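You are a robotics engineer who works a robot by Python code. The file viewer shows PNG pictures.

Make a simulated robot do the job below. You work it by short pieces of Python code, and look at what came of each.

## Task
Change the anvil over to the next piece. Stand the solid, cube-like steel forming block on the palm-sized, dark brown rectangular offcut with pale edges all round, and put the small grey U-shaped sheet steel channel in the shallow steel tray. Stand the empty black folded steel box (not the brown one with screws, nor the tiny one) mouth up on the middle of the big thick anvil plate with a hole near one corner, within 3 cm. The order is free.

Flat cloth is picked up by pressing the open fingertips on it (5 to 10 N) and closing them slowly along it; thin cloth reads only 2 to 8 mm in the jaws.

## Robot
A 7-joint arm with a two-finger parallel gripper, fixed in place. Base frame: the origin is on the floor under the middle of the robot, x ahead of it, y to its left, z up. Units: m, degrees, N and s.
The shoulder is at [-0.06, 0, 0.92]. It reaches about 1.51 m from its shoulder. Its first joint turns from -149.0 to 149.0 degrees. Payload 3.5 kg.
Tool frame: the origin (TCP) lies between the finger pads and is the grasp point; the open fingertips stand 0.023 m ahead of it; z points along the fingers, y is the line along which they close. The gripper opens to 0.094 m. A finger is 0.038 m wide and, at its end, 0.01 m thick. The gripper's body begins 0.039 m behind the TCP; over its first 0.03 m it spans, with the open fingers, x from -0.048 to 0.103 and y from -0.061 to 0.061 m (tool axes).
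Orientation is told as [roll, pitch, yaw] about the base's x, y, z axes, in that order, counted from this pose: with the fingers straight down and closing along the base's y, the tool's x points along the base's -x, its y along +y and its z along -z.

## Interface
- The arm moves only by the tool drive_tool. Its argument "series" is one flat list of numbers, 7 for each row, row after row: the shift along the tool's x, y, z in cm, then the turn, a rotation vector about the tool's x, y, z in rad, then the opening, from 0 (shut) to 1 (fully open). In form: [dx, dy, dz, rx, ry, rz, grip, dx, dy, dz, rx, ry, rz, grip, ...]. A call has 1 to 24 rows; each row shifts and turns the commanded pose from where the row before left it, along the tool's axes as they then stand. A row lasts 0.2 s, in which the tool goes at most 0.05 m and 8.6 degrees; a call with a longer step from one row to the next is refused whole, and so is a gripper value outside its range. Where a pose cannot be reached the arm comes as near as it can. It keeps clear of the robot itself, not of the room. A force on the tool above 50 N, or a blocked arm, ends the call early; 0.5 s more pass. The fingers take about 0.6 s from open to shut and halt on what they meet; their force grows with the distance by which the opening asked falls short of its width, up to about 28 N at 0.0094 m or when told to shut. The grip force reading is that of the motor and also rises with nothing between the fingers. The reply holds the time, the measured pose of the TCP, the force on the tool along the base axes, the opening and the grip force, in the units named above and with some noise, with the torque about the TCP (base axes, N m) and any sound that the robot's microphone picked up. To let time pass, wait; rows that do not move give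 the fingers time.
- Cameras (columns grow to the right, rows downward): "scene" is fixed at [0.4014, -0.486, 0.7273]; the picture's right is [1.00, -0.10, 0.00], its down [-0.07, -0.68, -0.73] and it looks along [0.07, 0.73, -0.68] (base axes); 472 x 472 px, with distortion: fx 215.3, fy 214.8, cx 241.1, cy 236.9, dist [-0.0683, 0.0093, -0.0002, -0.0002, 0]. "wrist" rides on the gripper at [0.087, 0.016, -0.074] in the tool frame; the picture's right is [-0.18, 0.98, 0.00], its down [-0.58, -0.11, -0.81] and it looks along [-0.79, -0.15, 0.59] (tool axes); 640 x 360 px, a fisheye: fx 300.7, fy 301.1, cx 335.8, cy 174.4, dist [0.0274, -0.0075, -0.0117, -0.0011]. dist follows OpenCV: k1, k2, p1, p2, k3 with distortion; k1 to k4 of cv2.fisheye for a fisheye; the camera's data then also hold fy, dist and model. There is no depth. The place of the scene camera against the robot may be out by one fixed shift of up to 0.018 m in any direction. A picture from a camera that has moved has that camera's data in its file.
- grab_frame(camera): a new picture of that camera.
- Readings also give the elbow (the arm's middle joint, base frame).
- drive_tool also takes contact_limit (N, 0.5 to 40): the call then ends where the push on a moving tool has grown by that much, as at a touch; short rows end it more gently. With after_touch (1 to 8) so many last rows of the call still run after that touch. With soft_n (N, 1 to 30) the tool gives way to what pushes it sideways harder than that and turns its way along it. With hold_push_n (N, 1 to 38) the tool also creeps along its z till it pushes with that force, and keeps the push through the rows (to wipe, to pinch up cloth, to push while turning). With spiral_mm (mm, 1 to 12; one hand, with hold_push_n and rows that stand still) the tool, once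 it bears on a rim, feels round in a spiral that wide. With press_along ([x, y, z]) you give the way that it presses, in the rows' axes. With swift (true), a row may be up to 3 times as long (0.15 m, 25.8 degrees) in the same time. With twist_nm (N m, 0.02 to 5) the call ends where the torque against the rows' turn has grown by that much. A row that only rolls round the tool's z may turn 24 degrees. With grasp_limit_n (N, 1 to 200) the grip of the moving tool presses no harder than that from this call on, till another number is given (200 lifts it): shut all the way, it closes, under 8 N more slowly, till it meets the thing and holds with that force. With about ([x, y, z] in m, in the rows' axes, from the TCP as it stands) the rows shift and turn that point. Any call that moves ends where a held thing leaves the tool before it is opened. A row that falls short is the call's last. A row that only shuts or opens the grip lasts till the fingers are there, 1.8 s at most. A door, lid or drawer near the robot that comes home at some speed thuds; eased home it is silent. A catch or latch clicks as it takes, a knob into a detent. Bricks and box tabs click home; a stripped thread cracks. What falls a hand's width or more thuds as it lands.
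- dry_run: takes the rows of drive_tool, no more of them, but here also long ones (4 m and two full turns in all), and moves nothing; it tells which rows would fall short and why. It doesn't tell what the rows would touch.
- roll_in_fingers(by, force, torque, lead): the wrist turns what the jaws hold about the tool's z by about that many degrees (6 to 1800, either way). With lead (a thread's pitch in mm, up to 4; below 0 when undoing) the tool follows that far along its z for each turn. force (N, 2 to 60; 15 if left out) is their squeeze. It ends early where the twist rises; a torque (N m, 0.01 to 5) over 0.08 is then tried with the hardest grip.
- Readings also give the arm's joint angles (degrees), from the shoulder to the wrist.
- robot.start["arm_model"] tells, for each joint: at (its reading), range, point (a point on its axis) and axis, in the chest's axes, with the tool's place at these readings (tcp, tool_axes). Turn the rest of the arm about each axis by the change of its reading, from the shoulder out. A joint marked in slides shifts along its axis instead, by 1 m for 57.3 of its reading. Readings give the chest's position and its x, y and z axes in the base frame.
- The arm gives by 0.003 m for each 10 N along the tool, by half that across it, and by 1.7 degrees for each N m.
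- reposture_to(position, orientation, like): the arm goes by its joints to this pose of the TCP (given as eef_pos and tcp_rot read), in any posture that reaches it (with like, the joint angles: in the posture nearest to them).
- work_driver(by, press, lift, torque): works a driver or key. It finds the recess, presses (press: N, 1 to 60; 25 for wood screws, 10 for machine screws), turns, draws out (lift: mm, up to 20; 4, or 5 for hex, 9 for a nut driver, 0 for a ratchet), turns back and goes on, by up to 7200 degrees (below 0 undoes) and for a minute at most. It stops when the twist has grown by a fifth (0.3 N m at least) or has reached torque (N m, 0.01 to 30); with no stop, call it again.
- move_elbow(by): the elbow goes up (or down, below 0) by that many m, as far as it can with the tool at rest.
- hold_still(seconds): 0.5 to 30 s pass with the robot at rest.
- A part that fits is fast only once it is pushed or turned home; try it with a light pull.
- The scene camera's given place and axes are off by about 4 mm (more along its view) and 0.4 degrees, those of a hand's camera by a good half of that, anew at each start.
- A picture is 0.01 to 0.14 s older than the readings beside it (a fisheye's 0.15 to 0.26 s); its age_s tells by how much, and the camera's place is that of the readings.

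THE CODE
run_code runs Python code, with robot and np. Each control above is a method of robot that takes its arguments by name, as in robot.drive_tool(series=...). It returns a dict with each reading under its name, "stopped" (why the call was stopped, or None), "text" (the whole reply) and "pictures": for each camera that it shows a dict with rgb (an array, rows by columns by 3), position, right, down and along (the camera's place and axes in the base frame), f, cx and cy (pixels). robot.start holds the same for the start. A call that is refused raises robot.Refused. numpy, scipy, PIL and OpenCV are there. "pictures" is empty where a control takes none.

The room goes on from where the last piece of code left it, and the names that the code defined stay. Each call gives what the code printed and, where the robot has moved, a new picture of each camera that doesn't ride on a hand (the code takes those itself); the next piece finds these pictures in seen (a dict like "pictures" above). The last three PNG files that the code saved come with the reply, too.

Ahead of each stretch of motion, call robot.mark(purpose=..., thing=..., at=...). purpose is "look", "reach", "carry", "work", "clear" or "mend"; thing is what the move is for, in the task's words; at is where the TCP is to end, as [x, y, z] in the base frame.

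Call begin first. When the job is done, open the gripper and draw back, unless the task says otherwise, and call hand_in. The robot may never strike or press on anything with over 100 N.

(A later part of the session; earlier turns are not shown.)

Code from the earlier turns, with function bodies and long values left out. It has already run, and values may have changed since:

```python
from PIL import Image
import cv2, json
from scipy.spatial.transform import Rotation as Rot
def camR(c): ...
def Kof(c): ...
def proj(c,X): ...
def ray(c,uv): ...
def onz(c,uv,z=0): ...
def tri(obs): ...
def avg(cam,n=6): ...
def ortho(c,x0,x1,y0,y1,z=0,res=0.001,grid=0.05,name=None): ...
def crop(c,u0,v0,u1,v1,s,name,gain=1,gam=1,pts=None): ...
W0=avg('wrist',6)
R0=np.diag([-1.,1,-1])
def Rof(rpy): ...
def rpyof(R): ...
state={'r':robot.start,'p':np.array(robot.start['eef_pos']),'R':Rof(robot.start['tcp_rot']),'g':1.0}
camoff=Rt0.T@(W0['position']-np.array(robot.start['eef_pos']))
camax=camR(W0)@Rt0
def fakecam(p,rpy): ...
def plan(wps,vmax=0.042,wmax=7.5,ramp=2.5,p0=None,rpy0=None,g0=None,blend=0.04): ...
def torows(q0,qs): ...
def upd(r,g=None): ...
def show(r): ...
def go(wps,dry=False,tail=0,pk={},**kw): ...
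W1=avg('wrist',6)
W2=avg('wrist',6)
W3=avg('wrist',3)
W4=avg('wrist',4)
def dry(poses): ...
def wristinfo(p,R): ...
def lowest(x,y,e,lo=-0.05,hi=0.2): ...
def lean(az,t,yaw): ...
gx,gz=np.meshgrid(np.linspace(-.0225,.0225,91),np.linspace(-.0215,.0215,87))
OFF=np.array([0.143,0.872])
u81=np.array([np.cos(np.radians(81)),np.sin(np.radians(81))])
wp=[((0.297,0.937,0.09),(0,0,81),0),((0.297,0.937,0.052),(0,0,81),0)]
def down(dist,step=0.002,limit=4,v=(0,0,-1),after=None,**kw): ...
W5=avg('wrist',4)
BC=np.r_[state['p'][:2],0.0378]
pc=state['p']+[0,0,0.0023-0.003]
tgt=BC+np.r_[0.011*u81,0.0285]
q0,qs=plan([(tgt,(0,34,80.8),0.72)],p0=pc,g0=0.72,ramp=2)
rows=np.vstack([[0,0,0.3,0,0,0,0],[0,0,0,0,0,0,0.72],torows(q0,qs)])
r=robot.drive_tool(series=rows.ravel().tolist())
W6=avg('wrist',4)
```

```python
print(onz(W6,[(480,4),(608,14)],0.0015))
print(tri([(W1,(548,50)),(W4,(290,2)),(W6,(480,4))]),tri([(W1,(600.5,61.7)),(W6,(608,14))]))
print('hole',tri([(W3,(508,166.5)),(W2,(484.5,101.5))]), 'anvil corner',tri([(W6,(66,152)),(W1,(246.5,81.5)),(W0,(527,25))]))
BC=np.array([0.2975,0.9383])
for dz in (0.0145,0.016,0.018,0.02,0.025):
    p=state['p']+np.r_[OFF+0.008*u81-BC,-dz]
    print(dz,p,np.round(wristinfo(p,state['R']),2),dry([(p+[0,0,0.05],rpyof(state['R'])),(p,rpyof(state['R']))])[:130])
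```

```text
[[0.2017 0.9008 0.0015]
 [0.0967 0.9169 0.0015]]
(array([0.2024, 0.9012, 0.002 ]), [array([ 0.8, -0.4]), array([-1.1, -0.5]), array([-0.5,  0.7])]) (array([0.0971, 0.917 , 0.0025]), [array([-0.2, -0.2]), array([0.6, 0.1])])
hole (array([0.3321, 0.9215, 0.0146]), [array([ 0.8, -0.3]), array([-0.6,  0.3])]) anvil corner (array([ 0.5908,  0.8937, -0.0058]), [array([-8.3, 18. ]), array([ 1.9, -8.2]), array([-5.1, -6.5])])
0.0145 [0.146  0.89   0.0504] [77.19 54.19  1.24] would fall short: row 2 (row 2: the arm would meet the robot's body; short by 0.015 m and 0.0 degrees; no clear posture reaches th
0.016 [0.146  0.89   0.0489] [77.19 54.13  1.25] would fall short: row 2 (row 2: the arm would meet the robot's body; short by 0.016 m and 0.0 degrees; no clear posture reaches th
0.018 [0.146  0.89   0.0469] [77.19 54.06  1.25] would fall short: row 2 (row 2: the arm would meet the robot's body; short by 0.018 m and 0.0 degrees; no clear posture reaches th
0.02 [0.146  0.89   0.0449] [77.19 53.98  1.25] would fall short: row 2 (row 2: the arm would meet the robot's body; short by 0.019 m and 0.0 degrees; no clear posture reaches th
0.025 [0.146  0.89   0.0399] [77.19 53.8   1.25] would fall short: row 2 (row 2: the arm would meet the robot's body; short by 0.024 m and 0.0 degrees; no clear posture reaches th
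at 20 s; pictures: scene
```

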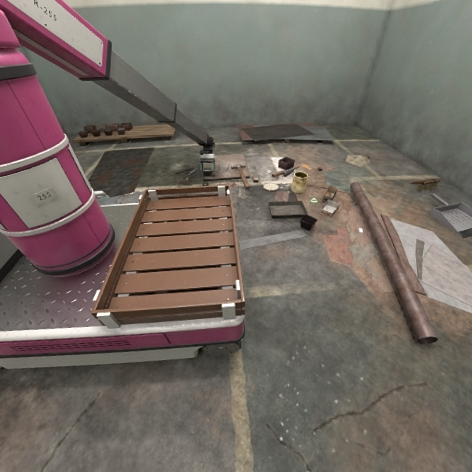

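```python
e=rpyof(state['R'])
for dz in np.arange(0.0,0.018,0.0015):
    p=state['p']+np.r_[OFF+0.008*u81-BC,-dz]
    out=[]
    for up in (0.05,0.02,0.008):
        t=dry([(p+[0,0,0.06],e),(p+[0,0,up],e),(p,e)]); out.append('ok' if t.startswith('every') else t[18:24]+t.split('short by')[1][:8])
    print(round(dz,4),p,np.round(wristinfo(p,state['R']),2),out)
print(wristinfo(state['p'],state['R']),state['r']['chest position'],state['r']['chest axes'])
```

```text
0.0 [0.146  0.89   0.0649] [77.19 54.73  1.24] ['ok', 'ok', 'ok']
0.0015 [0.146  0.89   0.0634] [77.19 54.68  1.24] ['ok', 'ok', 'ok']
0.003 [0.146  0.89   0.0619] [77.19 54.62  1.24] ['ok', 'ok', 'ok']
0.0045 [0.146  0.89   0.0604] [77.19 54.56  1.24] ['row 3  0.003 m', 'row 3  0.004 m', 'ok']
0.006 [0.146  0.89   0.0589] [77.19 54.51  1.24] ['row 3  0.005 m', 'row 3  0.005 m', 'row 3  0.004 m']
0.0075 [0.146  0.89   0.0574] [77.19 54.45  1.24] ['row 3  0.006 m', 'row 3  0.007 m', 'row 3  0.006 m']
0.009 [0.146  0.89   0.0559] [77.19 54.4   1.24] ['row 3  0.008 m', 'row 3  0.009 m', 'row 3  0.008 m']
0.0105 [0.146  0.89   0.0544] [77.19 54.34  1.24] ['row 3  0.009 m', 'row 3  0.01 m ', 'row 3  0.009 m']
0.012 [0.146  0.89   0.0529] [77.19 54.28  1.24] ['row 3  0.011 m', 'row 3  0.011 m', 'row 2, 0.003 m']
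0.0135 [0.146  0.89   0.0514] [77.19 54.23  1.24] ['row 3  0.013 m', 'row 3  0.012 m', 'row 2, 0.004 m']
0.015 [0.146  0.89   0.0499] [77.19 54.17  1.24] ['row 3  0.014 m', 'row 3  0.015 m', 'row 2, 0.005 m']
0.0165 [0.146  0.89   0.0484] [77.19 54.11  1.25] ['row 3  0.016 m', 'row 3  0.016 m', 'row 2, 0.008 m']
(np.float64(70.12038159199892), np.float64(57.22776158915061), np.float64(1.3185150825914222)) [-0.0605, 0.0027, 0.9197] [[1.0, 0.0, 0.0005], [0.0, 1.0, -0.0019], [-0.0005, 0.0019, 1.0]]
at 20 s; pictures: scene
```

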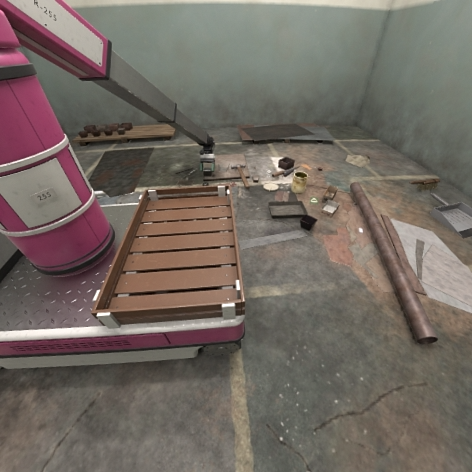

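```python
robot.mark(purpose='mend',thing='steel forming block: leaned regrip',at=(state['p']-state['R'][:,2]*0.006).tolist())
r=robot.drive_tool(series=[0,0.15,-0.6,0,0,0,0.66, 0,0,0,0,0,0,0.62, 0,0,0,0,0,0,0]); upd(r,0); show(r)
W7=avg('wrist',4); crop(W7,0,0,640,360,2,'a.png')
ortho(W7,0.22,0.38,0.86,1.02,z=0.059,res=0.0002,grid=0.01,name='b.png')
pG=state['p'].copy(); RG=state['R'].copy()
```

```text
time_s: 21.6
eef_pos: [0.2988, 0.9523, 0.0691]
tcp_rot: [0.2, 34.1, 80.7]
wrist_force: [1.0, -0.5, -0.4]
mean force: [0.78, -0.64, -0.15]
torque: [0.09, 0.03, -0.03]
grip_width: 0.0518
gripper_force: 28.2
joint angles: [-70.3, 57.6, 21.4, 23.1, -5.5, -91.2, -8.9]
joints allow a turn about the tool's z of: [180.0, -160.0]
at 22 s; pictures: scene, a.png, b.png
```

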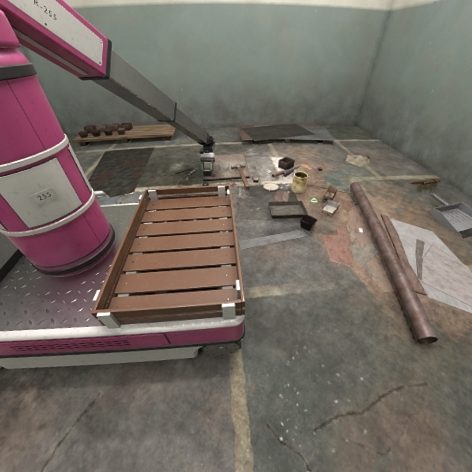

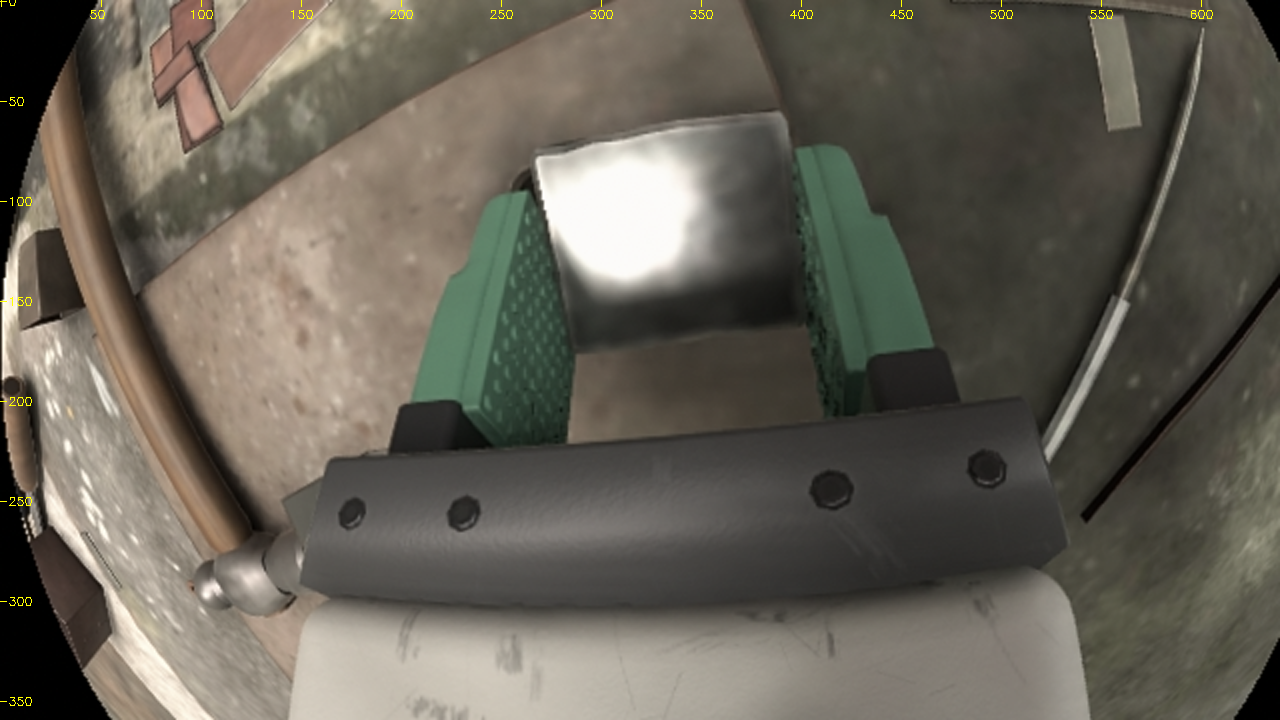

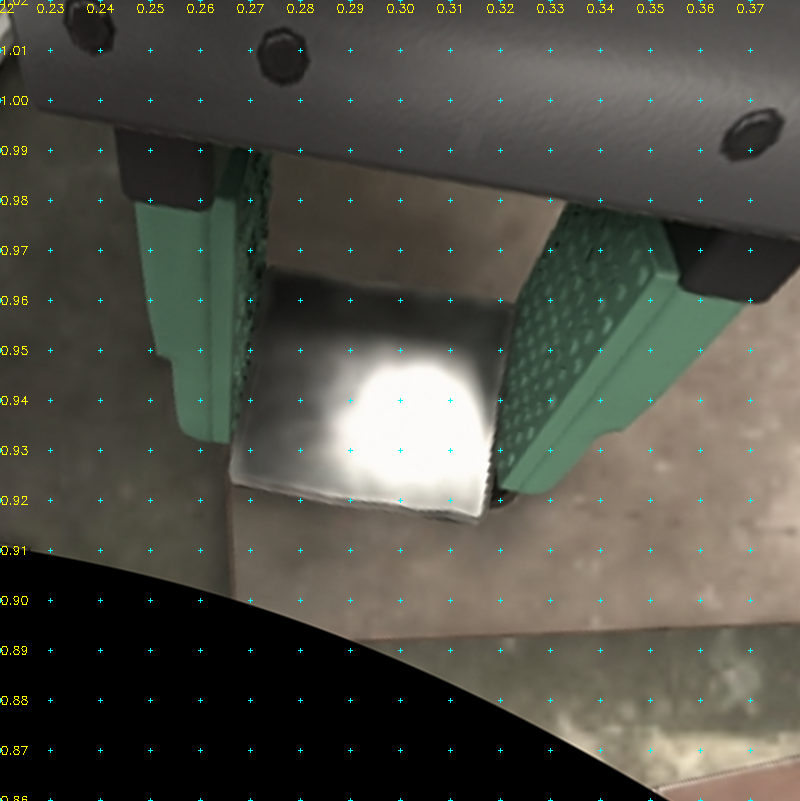

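```python
def campose(c):
    U,_,Vt=np.linalg.svd(camR(c).T@camax); R=U@Vt
    return c['position']-R@camoff,R
for c in (W6,W7): p,R=campose(c); print(p,rpyof(R))
p7,R7=campose(W7); relB=np.array([0.2947,0.9413])-p7[:2]; print(relB)
robot.mark(purpose='carry',thing='steel forming block to the dark brown offcut with pale edges',at=[0.155,0.893,0.056])
r=go([(pG+[-0.004,-0.002,0.02],rpyof(RG),0)],pk=dict(vmax=0.012,ramp=2))
W8=avg('wrist',4); crop(W8,0,0,640,360,2,'a.png')
a=crop(W7,230,40,440,200,3,'b.png');b=crop(W8,230,40,440,200,3,'b.png'); Image.fromarray(np.hstack([a,b])).save('b.png')
```

```text
[0.2985 0.948  0.0643] [ 0.4633 34.2086 81.0986]
[0.298  0.953  0.0696] [ 0.4464 34.0552 80.9836]
[-0.0033 -0.0117]
rows 4
time_s: 22.7
eef_pos: [0.2942, 0.9514, 0.0917]
tcp_rot: [0.4, 34.0, 80.8]
wrist_force: [0.0, -0.4, -7.2]
torque: [0.13, -0.02, -0.02]
grip_width: 0.0518
gripper_force: 27.7
joint angles: [-70.5, 58.3, 21.0, 22.7, -5.4, -91.8, -8.8]
joints allow a turn about the tool's z of: [180.0, -160.0]
at 23 s; pictures: scene, a.png, b.png
```

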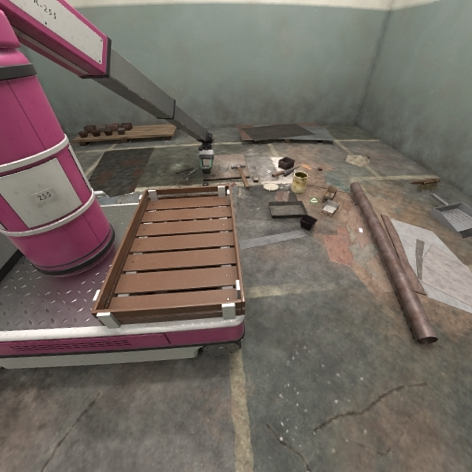

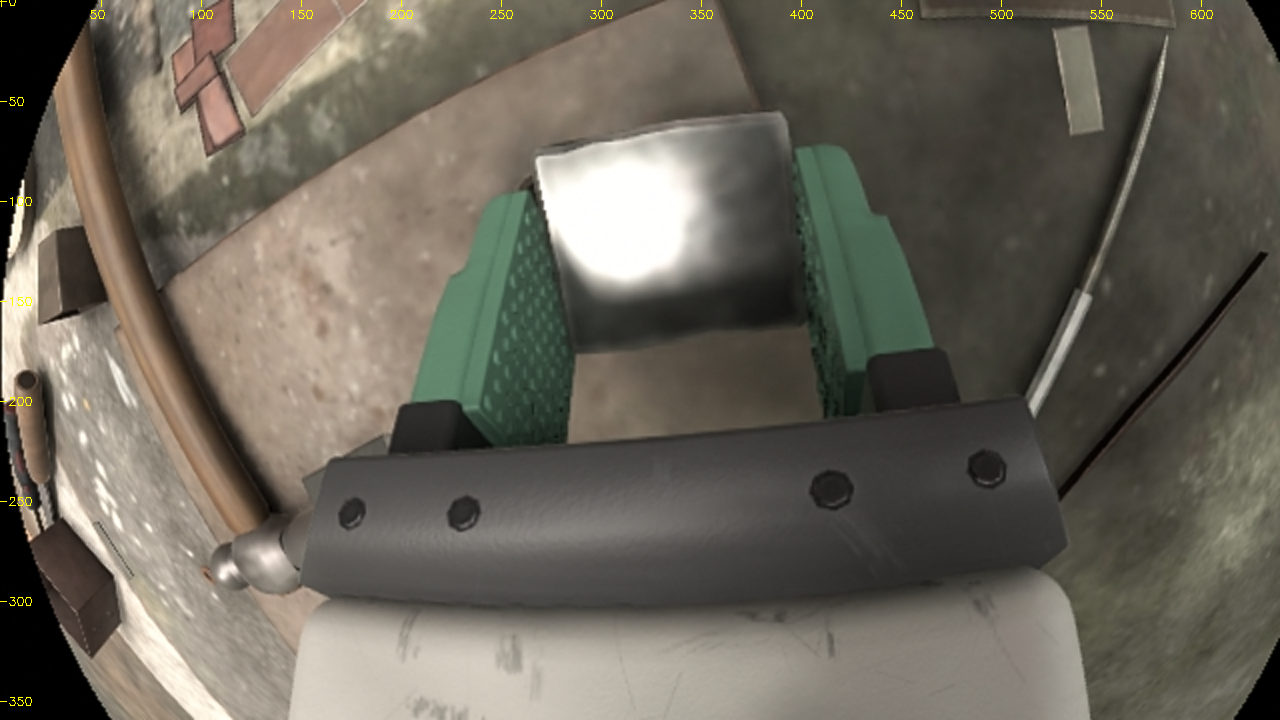

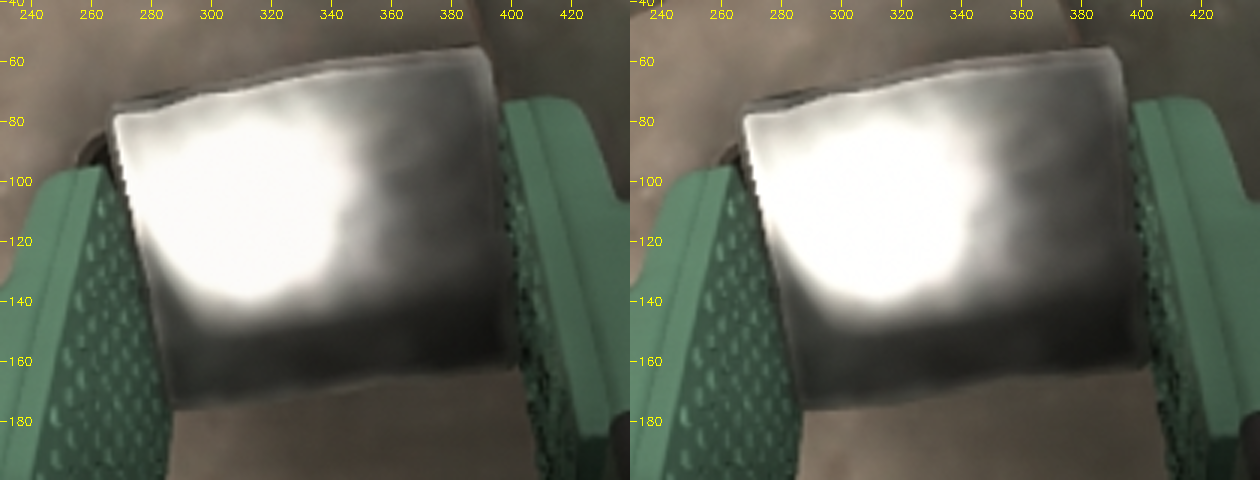

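```python
wp=[((0.1557,0.8922,0.092),(0.2,34,81.2),0),((0.1557,0.8922,0.066),(0.2,34,81.2),0)]
pk=dict(vmax=0.028,blend=0.03,ramp=3)
go(wp,dry=True,pk=pk)
r=go(wp,pk=pk)
W9=avg('wrist',4); crop(W9,0,0,640,360,2,'a.png')
p9,R9=campose(W9); print(p9,rpyof(R9),wristinfo(p9,R9))
im=ortho(W9,0.07,0.23,0.80,0.96,z=0.002,res=0.0002,grid=0.01)
top=np.array([[0.266,0.9235,0.059],[0.316,0.9155,0.059],[0.3235,0.959,0.059],[0.2735,0.9665,0.059]]); bot=top-[0,0,0.043]
botT=(bot-p7)@R7
b9=botT@R9.T+p9; print(b9)
cv2.polylines(im,[np.c_[(b9[:,0]-0.07)/0.0002,(0.96-b9[:,1])/0.0002].astype(np.int32)],True,(255,0,0))
offc=np.array([[0.0971,0.917],[0.2024,0.9012],[0.1895,0.8261],[0.083,0.843]])
cv2.polylines(im,[np.c_[(offc[:,0]-0.07)/0.0002,(0.96-offc[:,1])/0.0002].astype(np.int32)],True,(0,255,0))
Image.fromarray(im).save('b.png')
for dz in (0.004,0.006,0.008,0.01,0.012,0.02): print(dz,dry([(state['p']-[0,0,dz],rpyof(state['R']))])[:100])
```

```text
rows 9
every row is in reach
rows 9
time_s: 25.0
eef_pos: [0.1554, 0.8902, 0.0618]
tcp_rot: [0.0, 34.3, 81.1]
wrist_force: [0.2, -0.4, -8.3]
torque: [0.1, 0.0, 0.0]
grip_width: 0.0518
gripper_force: 28.1
joint angles: [-76.9, 54.9, 19.2, 20.8, -2.3, -88.9, -3.6]
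joints allow a turn about the tool's z of: [170.0, -160.0]
[0.155  0.8894 0.0627] [ 0.0717 34.2682 81.3997] (np.float64(76.82215133945664), np.float64(54.68711825516607), np.float64(1.239260556737225))
[[0.1236 0.8594 0.0091]
 [0.1737 0.8519 0.0093]
 [0.1807 0.8955 0.0092]
 [0.1306 0.9024 0.0089]]
0.004 every row is in reach
0.006 every row is in reach
0.008 every row is in reach
0.01 every row is in reach
0.012 every row is in reach
0.02 would fall short: row 1 (row 1: the arm would meet the robot's body; short by 0.011 m and 0.0 degree
at 25 s; pictures: scene, a.png, b.png
```

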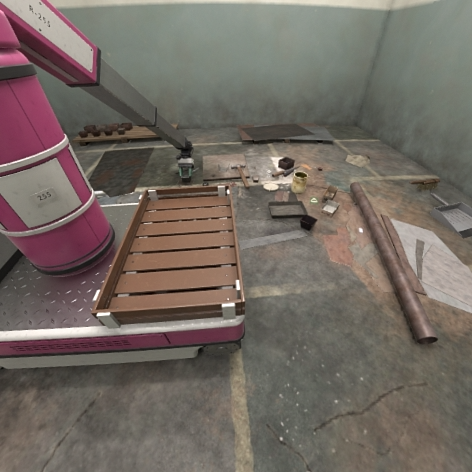

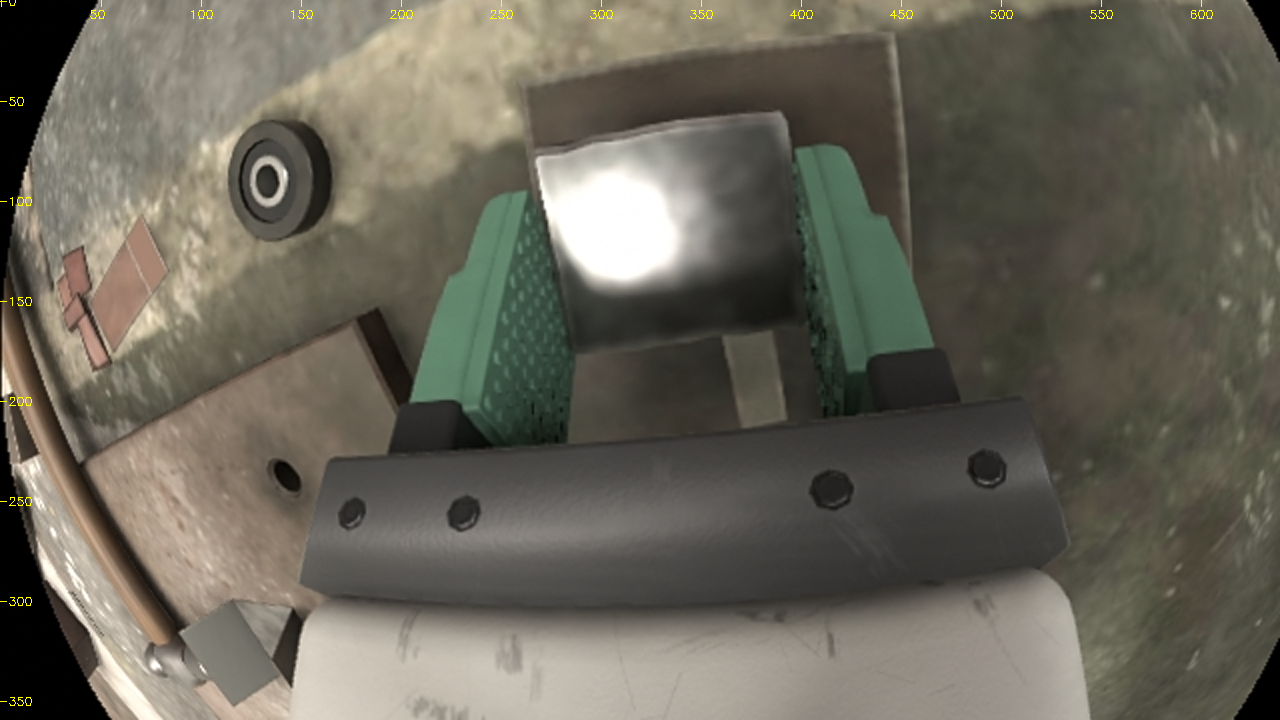

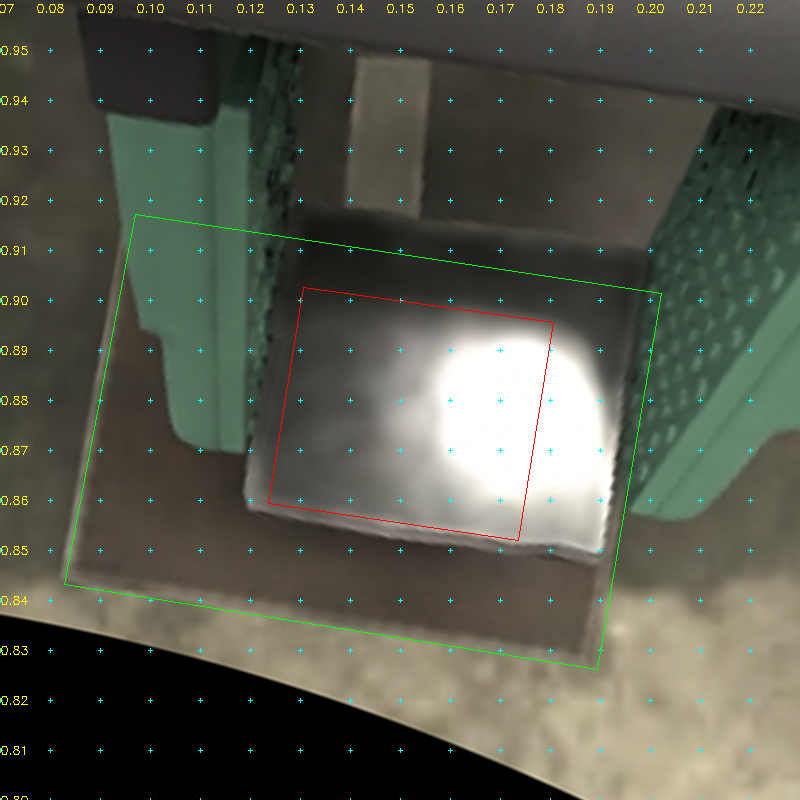

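```python
r=down(0.0115,step=0.0023,limit=6,v=np.r_[0.25*u81,-1])
W10=avg('wrist',4); p,R=campose(W10); print(p,rpyof(R),botT@R.T+p)
```

```text
time_s: 26.6
eef_pos: [0.1553, 0.8932, 0.0564]
tcp_rot: [0.3, 34.1, 81.4]
wrist_force: [-0.4, -0.5, -8.0]
torque: [0.08, 0.04, 0.01]
grip_width: 0.0518
gripper_force: 28.6
joint angles: [-76.9, 54.7, 19.3, 21.0, -2.3, -88.7, -3.6]
joints allow a turn about the tool's z of: [170.0, -160.0]
stopped in row 5: the force on the tool changed by as much as was asked; the commanded pose now lies on the row's line, as far along as the tool got
[0.1552 0.8925 0.0569] [ 0.1637 34.2273 81.4638] [[0.1237 0.8625 0.0033]
 [0.1738 0.8551 0.0035]
 [0.1808 0.8986 0.0033]
 [0.1307 0.9056 0.0031]]
at 27 s; pictures: scene
```

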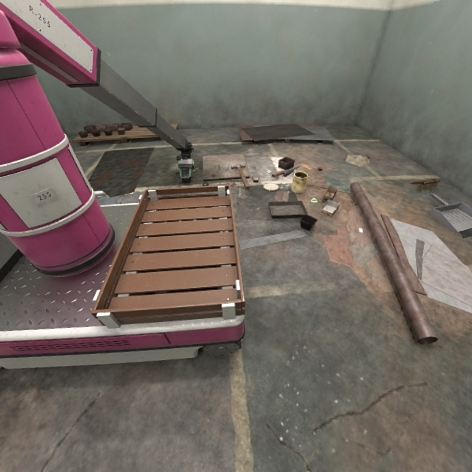

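```python
crop(W9,60,280,170,360,9,'a.png',gam=0.8)
crop(W0,160,80,320,200,7,'b.png',gam=0.8)
S3=avg('scene',20)
crop(S3,293,208,323,236,32,'c.png',gam=0.45)
```

```text
at 27 s; pictures: a.png, b.png, c.png
```

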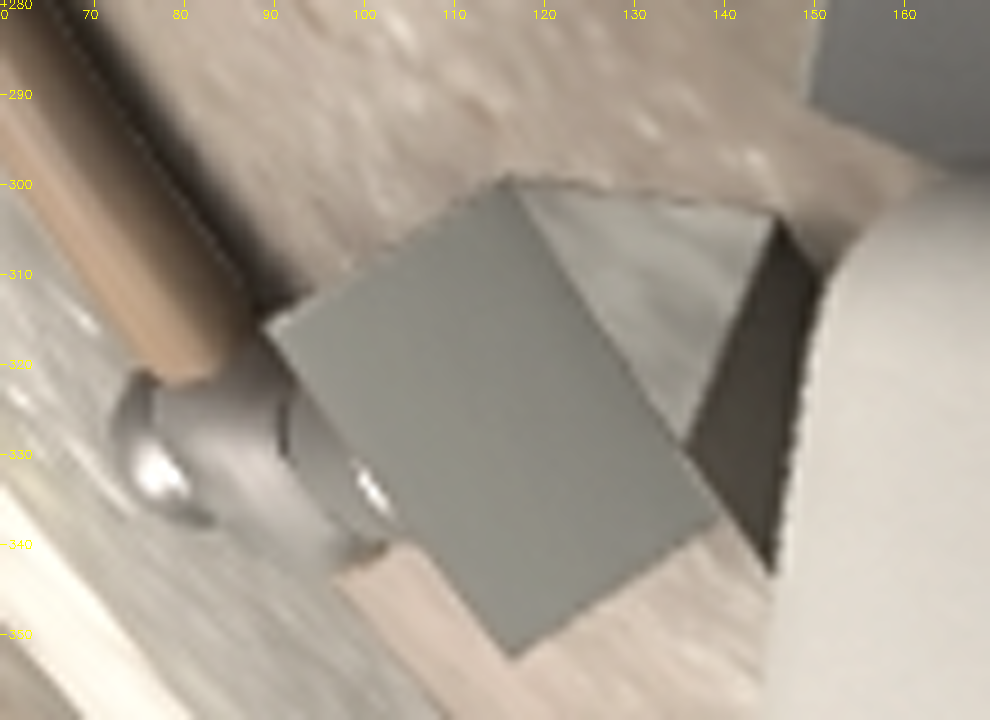

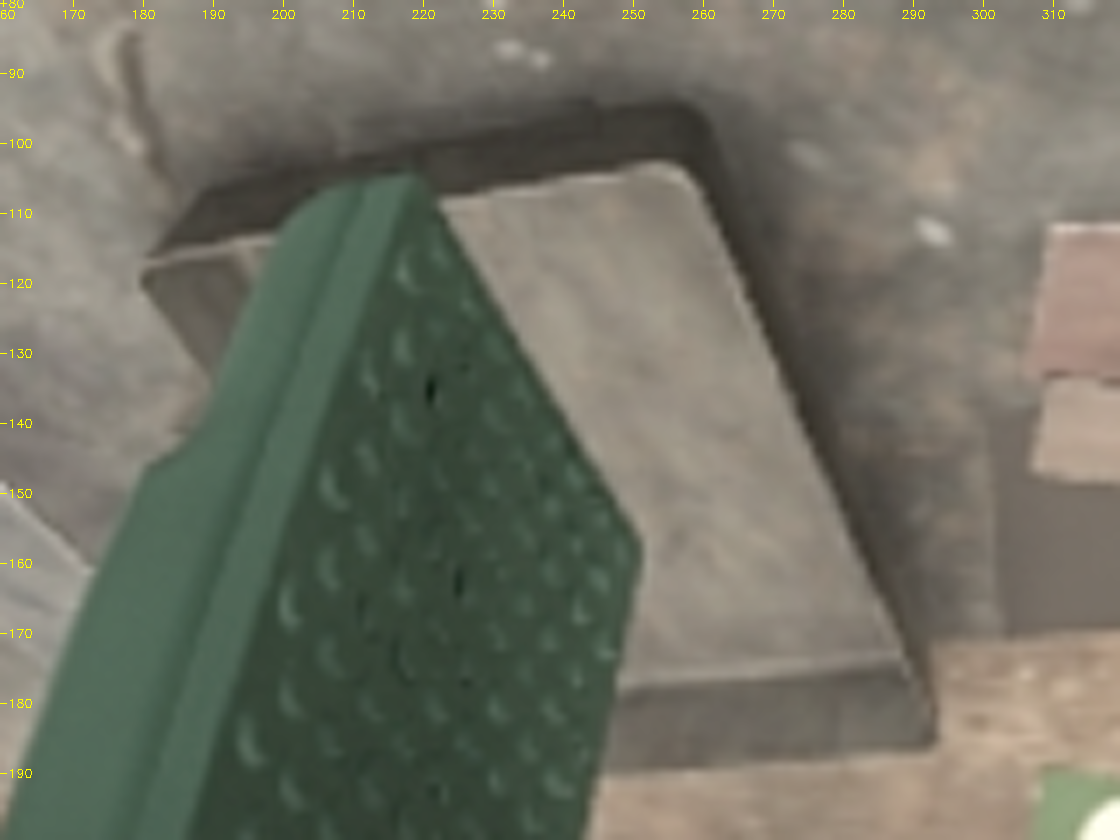

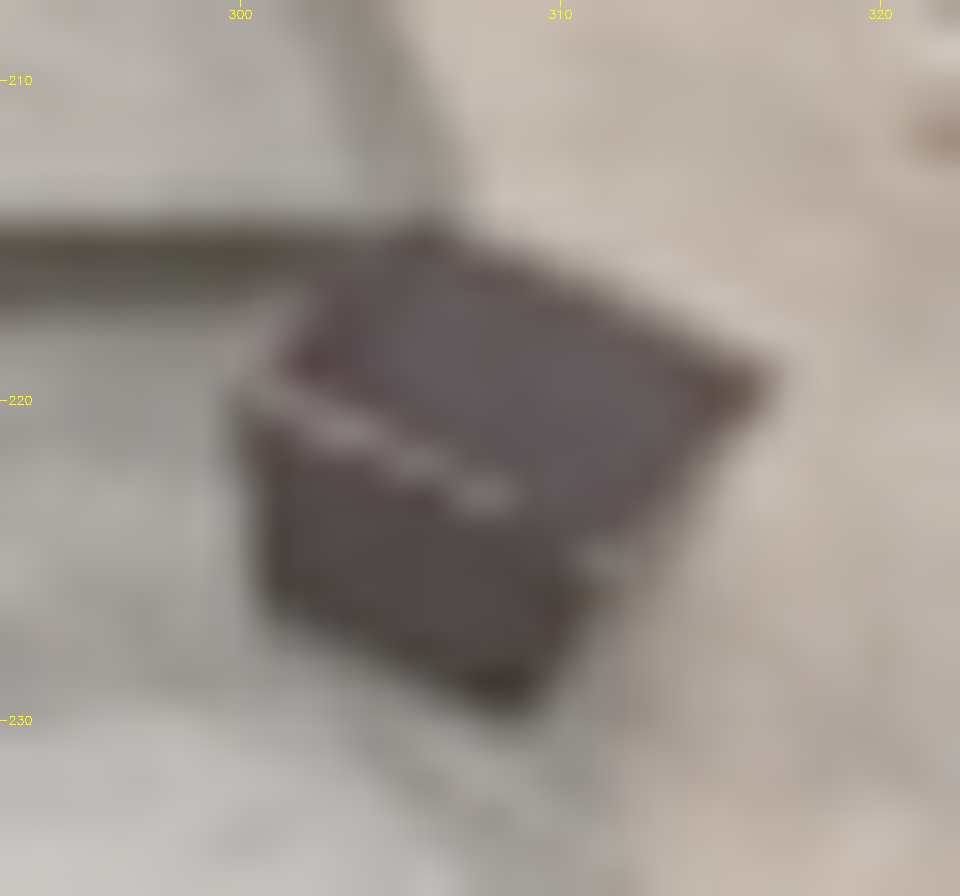

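```python
for a,b in [((383,118),(116,299.3)),((420,117.5),(146,303.3)),((382,146),(139,337.5)),((371,137),(88.5,315.7)),((370.3,164),(116.5,353))]:
    print(tri([(W1,a),(W9,b)]))
print('tray bottom W0',onz(W0,[(189,107),(259,93.5),(289,173.5)],0.001))
for z in (0.02,0.025,0.03): print(z,np.round(onz(W0,[(179,117),(257,102.5),(293.5,186)],z)[:,:2],4).tolist(), np.round(onz(S3,[(267.5,201.6),(301,200.6),(307,214),(271,215.3)],z)[:,:2],4).tolist())
print('box bottom',onz(S3,[(300.6,226.6),(308.8,230.3)],0))
for z in (0.04,0.045,0.05,0.055): print(z,np.round(onz(S3,[(299.5,219.5),(305.5,214.5),(317,219),(311.8,225.3)],z)[:,:2],4).tolist())
```

```text
(array([0.4319, 0.9839, 0.0155]), [array([-0. , -0.5]), array([0. , 0.6])])
(array([0.382 , 0.9895, 0.0161]), [array([-0.1, -0.8]), array([0. , 1.2])])
(array([0.4373, 1.0373, 0.0185]), [array([-0. , -0.1]), array([0.1, 0.2])])
(array([0.4505, 0.9811, 0.0492]), [array([-0.1, -0.9]), array([0., 1.])])
(array([0.4568, 1.0371, 0.0484]), [array([-0.1, -0.5]), array([0.1, 0.7])])
tray bottom W0 [[0.6551 0.4132 0.001 ]
 [0.6591 0.5313 0.001 ]
 [0.849  0.5167 0.001 ]]
0.02 [[0.6552, 0.4015], [0.6598, 0.5317], [0.8637, 0.5227]] [[0.6602, 0.5538], [0.8608, 0.5461], [0.8536, 0.4145], [0.654, 0.4216]]
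0.025 [[0.6515, 0.406], [0.656, 0.5342], [0.8566, 0.5253]] [[0.6584, 0.5465], [0.8575, 0.5388], [0.8504, 0.4081], [0.6523, 0.4152]]
0.03 [[0.6478, 0.4106], [0.6522, 0.5367], [0.8496, 0.5279]] [[0.6566, 0.5391], [0.8543, 0.5315], [0.8472, 0.4017], [0.6505, 0.4087]]
box bottom [[0.7968 0.3364 0.    ]
 [0.8305 0.3035 0.    ]]
0.04 [[0.7865, 0.3469], [0.8313, 0.3855], [0.8793, 0.3423], [0.8346, 0.2955]]
0.045 [[0.7837, 0.3408], [0.8282, 0.3791], [0.8758, 0.3363], [0.8314, 0.2898]]
0.05 [[0.7809, 0.3348], [0.8251, 0.3728], [0.8723, 0.3303], [0.8283, 0.2841]]
0.055 [[0.7781, 0.3287], [0.822, 0.3665], [0.8688, 0.3243], [0.8251, 0.2784]]
at 27 s; pictures: none, as the robot has not moved
```

```python
def Rw(yaw,roll,pitch): return Rot.from_euler('yxz',[pitch,roll,yaw],degrees=True).as_matrix()@R0
RC=Rw(83.6,-17.6,12); eC=rpyof(RC)
pC=np.array([0.3733,1.0175,0.053])+0.003*np.array([0.112,0.9937,0])+np.array([-0.0003,0,0.001])
print(eC,pC,wristinfo(pC,RC))
pre=pC-RC[:,2]*0.05
RT=Rw(-2.5,-17.6,12); pT=np.array([0.783,0.497,0.039]); print(wristinfo(pT,RT))
print(dry([((0.162,0.925,0.125),(0,34,81.4)),(pre,eC),(pC,eC),(pC+[0,0,0.1],eC),(pT+[0,0,0.1],rpyof(RT)),(pT-[0,0,0.003],rpyof(RT))]))
robot.mark(purpose='clear',thing='steel forming block on the offcut',at=[0.162,0.925,0.125])
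d=state['R'].T@np.array([0,0,-0.25])
r=robot.drive_tool(series=[*d,0,0,0,0, 0,0,0,0,0,0,0.74]); upd(r,0.74); show(r)
W11=avg('wrist',3); crop(W11,0,0,640,360,2,'c.png')
robot.mark(purpose='reach',thing='small grey U-shaped sheet steel channel',at=pC.tolist())
r=go([((0.162,0.928,0.128),(0,32,81.4),0.74),(pre,eC,0.36)],pk=dict(blend=0.03,vmax=0.038))
W12=avg('wrist',4); crop(W12,0,0,640,360,2,'a.png')
```

```text
[-17.9682  11.4305  79.9226] [0.3733 1.0205 0.054 ] (np.float64(69.93677364665525), np.float64(57.96760578805264), np.float64(1.332646443725608))
(np.float64(31.755733260216033), np.float64(55.158581457504354), np.float64(1.2634780523246782))
every row is in reach
time_s: 27.5
eef_pos: [0.1558, 0.8932, 0.0539]
tcp_rot: [0.1, 34.2, 81.2]
wrist_force: [-0.6, -0.3, 0.0]
torque: [-0.02, 0.0, 0.0]
grip_width: 0.0701
gripper_force: 0.0
joint angles: [-76.9, 54.6, 19.4, 21.0, -2.3, -88.6, -3.6]
joints allow a turn about the tool's z of: [170.0, -160.0]
rows 10
time_s: 30.1
eef_pos: [0.3585, 1.0309, 0.1008]
tcp_rot: [-18.1, 11.6, 79.9]
wrist_force: [-0.1, 0.2, 0.3]
torque: [-0.04, 0.01, 0.0]
grip_width: 0.033
gripper_force: 0.1
joint angles: [-70.8, 60.0, 21.3, 22.8, -20.9, -69.6, -1.8]
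joints allow a turn about the tool's z of: [170.0, -170.0]
at 30 s; pictures: scene, c.png, a.png
```

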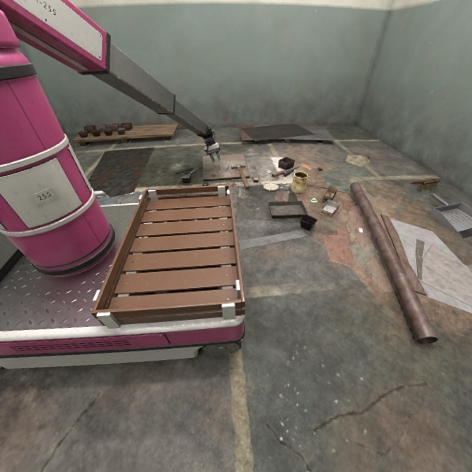

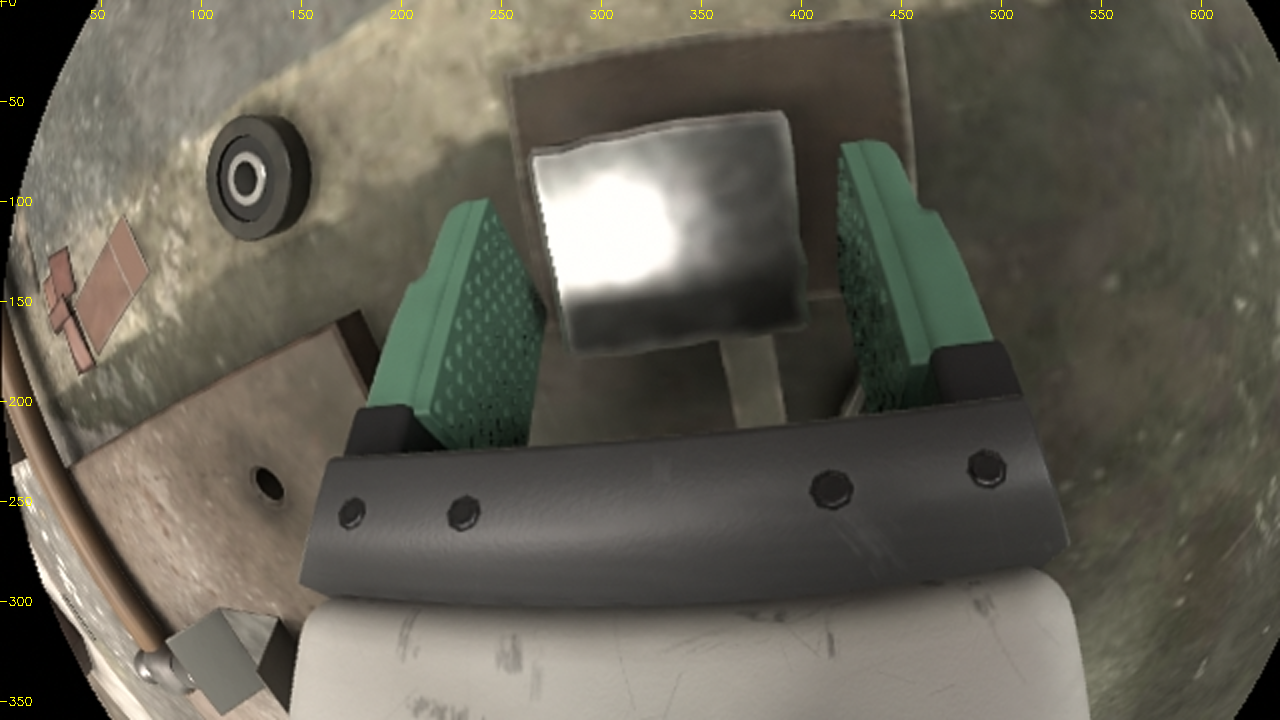

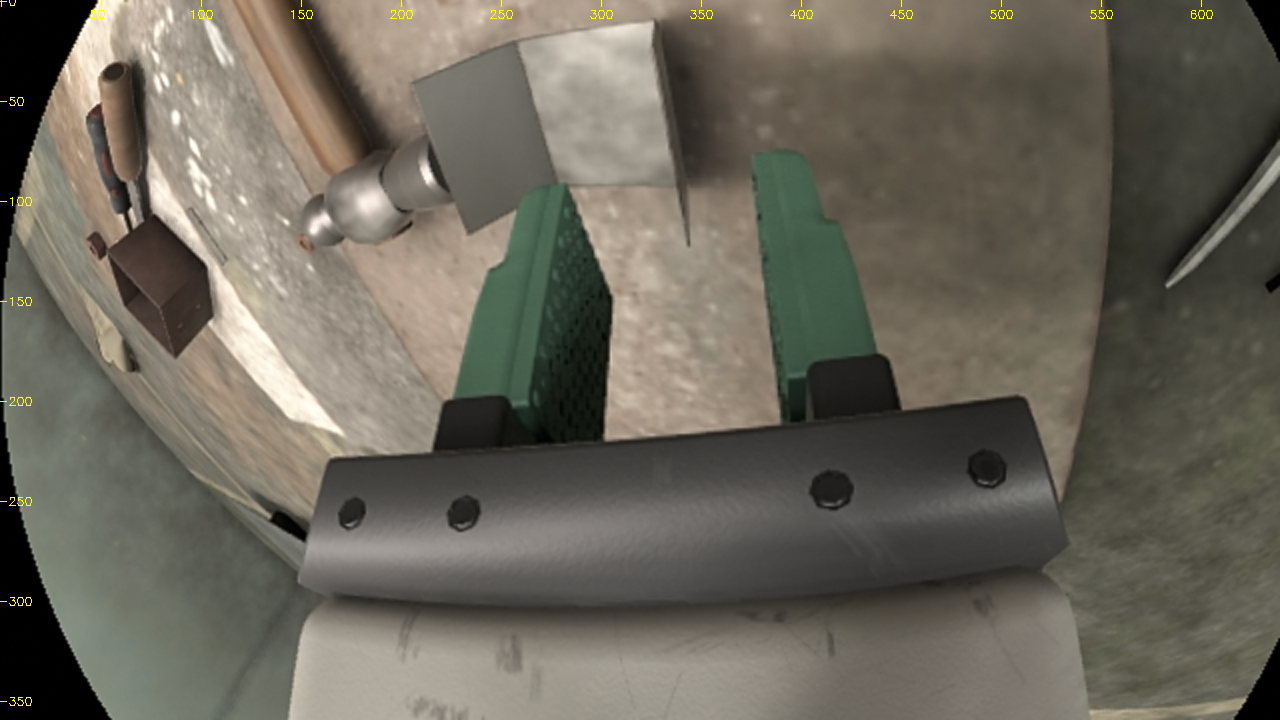

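```python
p12,R12=campose(W12)
wall=np.array([[0.3702,0.9895,0.053],[0.3765,1.0455,0.053],[0.382,0.9895,0.016],[0.388,1.0445,0.016]])
crop(W12,290,0,370,130,7,'a.png',pts=proj(W12,wall))
print((wall-p12)@R12)
for o in [[(W1,(427.3,163.5)),(W2,(307.5,128.5)),(W12,(344,123))],[(W1,(420,117.5)),(W9,(146,303.3)),(W12,(326.5,9))]]:
    X,e=tri(o); print(X,e,(X-p12)@R12)
X=onz(W12,(337.5,92.5),0.0165);print(X,(X-p12)@R12)
```

```text
[[ 0.0277 -0.0004  0.0564]
 [-0.0274 -0.0005  0.0445]
 [ 0.0182 -0.0003  0.0941]
 [-0.0358 -0.0003  0.0824]]
[0.3761 1.0458 0.0525] [array([ 0.2, -0.3]), array([-0.2,  0.1]), array([-0.5,  0.6])] [-0.0277  0.      0.0448]
[0.3821 0.9892 0.0162] [array([-0.1, -0.9]), array([-0.3,  1.1]), array([0.6, 0.3])] [ 0.0186 -0.0005  0.0939]
[0.3922 1.0437 0.0165] [-0.0357 -0.0046  0.0833]
at 30 s; pictures: a.png
```

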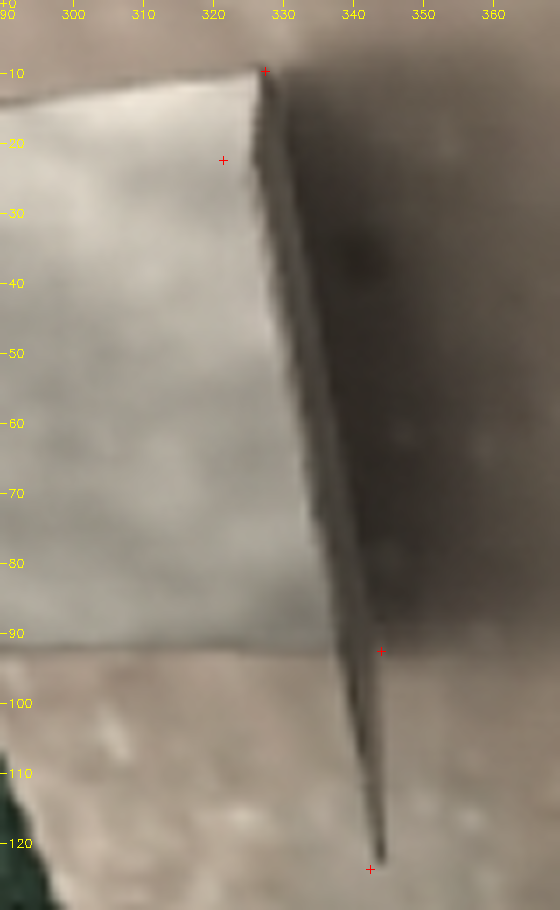

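```python
pg=state['p']+state['R']@np.array([0,0.0006,0.049])
q0,qs=plan([(pg,rpyof(state['R']),0.2)],vmax=0.022,ramp=2)
rows=np.vstack([torows(q0,qs),[0,0,0,0,0,0,0]])
print(robot.dry_run(series=rows.ravel().tolist())['text'])
r=robot.drive_tool(series=rows.ravel().tolist()); upd(r,0); show(r)
W13=avg('wrist',4); crop(W13,0,0,640,360,2,'a.png')
p13,R13=campose(W13); print(p13,rpyof(R13))
```

```text
every row is in reach
time_s: 31.5
eef_pos: [0.372, 1.0189, 0.0558]
tcp_rot: [-18.3, 11.2, 79.8]
wrist_force: [0.1, 0.2, 1.8]
torque: [-0.04, -0.17, -0.03]
grip_width: 0.0
gripper_force: 25.6
joint angles: [-70.1, 58.1, 21.8, 23.3, -21.6, -67.4, -1.5]
joints allow a turn about the tool's z of: [170.0, -170.0]
[0.3713 1.0181 0.0555] [-18.3418  11.3084  79.7653]
at 32 s; pictures: scene, a.png
```

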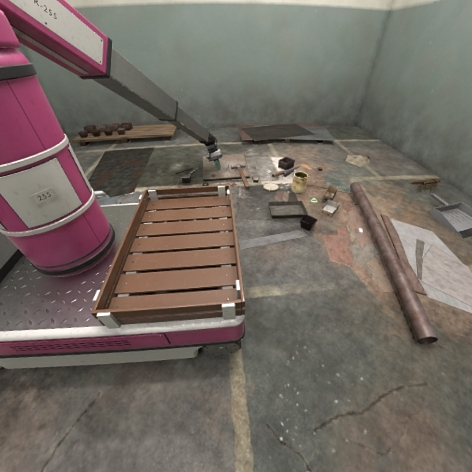

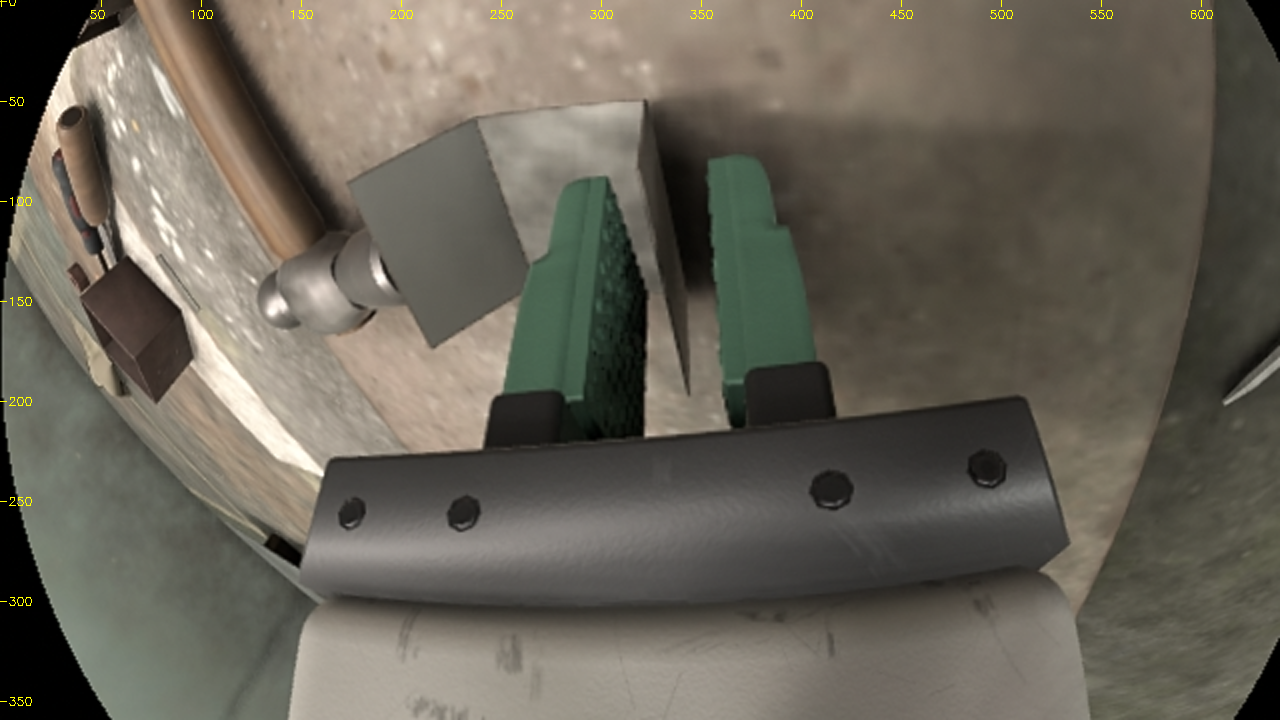

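```python
RT=Rw(-2.5,-18.6,12); eT=rpyof(RT); pT=np.array([0.783,0.497,0.041])
robot.mark(purpose='carry',thing='U-shaped sheet steel channel to the shallow steel tray',at=pT.tolist())
wp=[(state['p']+[-0.004,-0.003,0.095],rpyof(state['R']),0),(pT+[-0.005,0.005,0.11],eT,0),(pT+[0,0,0.06],eT,0)]
pk=dict(blend=0.045,vmax=0.045,ramp=3)
go(wp,dry=True,pk=pk)
r=go(wp,pk=pk)
W14=avg('wrist',4); crop(W14,0,0,640,360,2,'a.png')
ortho(W14,0.65,1.0,0.25,0.6,z=0.03,res=0.0004,grid=0.02,name='b.png')
```

```text
rows 20
every row is in reach
rows 20
time_s: 36.7
eef_pos: [0.7857, 0.501, 0.0975]
tcp_rot: [-19.2, 11.9, -6.3]
wrist_force: [0.0, -1.0, -0.9]
torque: [0.0, 0.02, -0.01]
grip_width: 0.0
gripper_force: 25.4
joint angles: [-32.0, 57.6, 19.3, 20.5, -8.0, -78.6, 39.3]
joints allow a turn about the tool's z of: [130.0, -210.0]
at 37 s; pictures: scene, a.png, b.png
```

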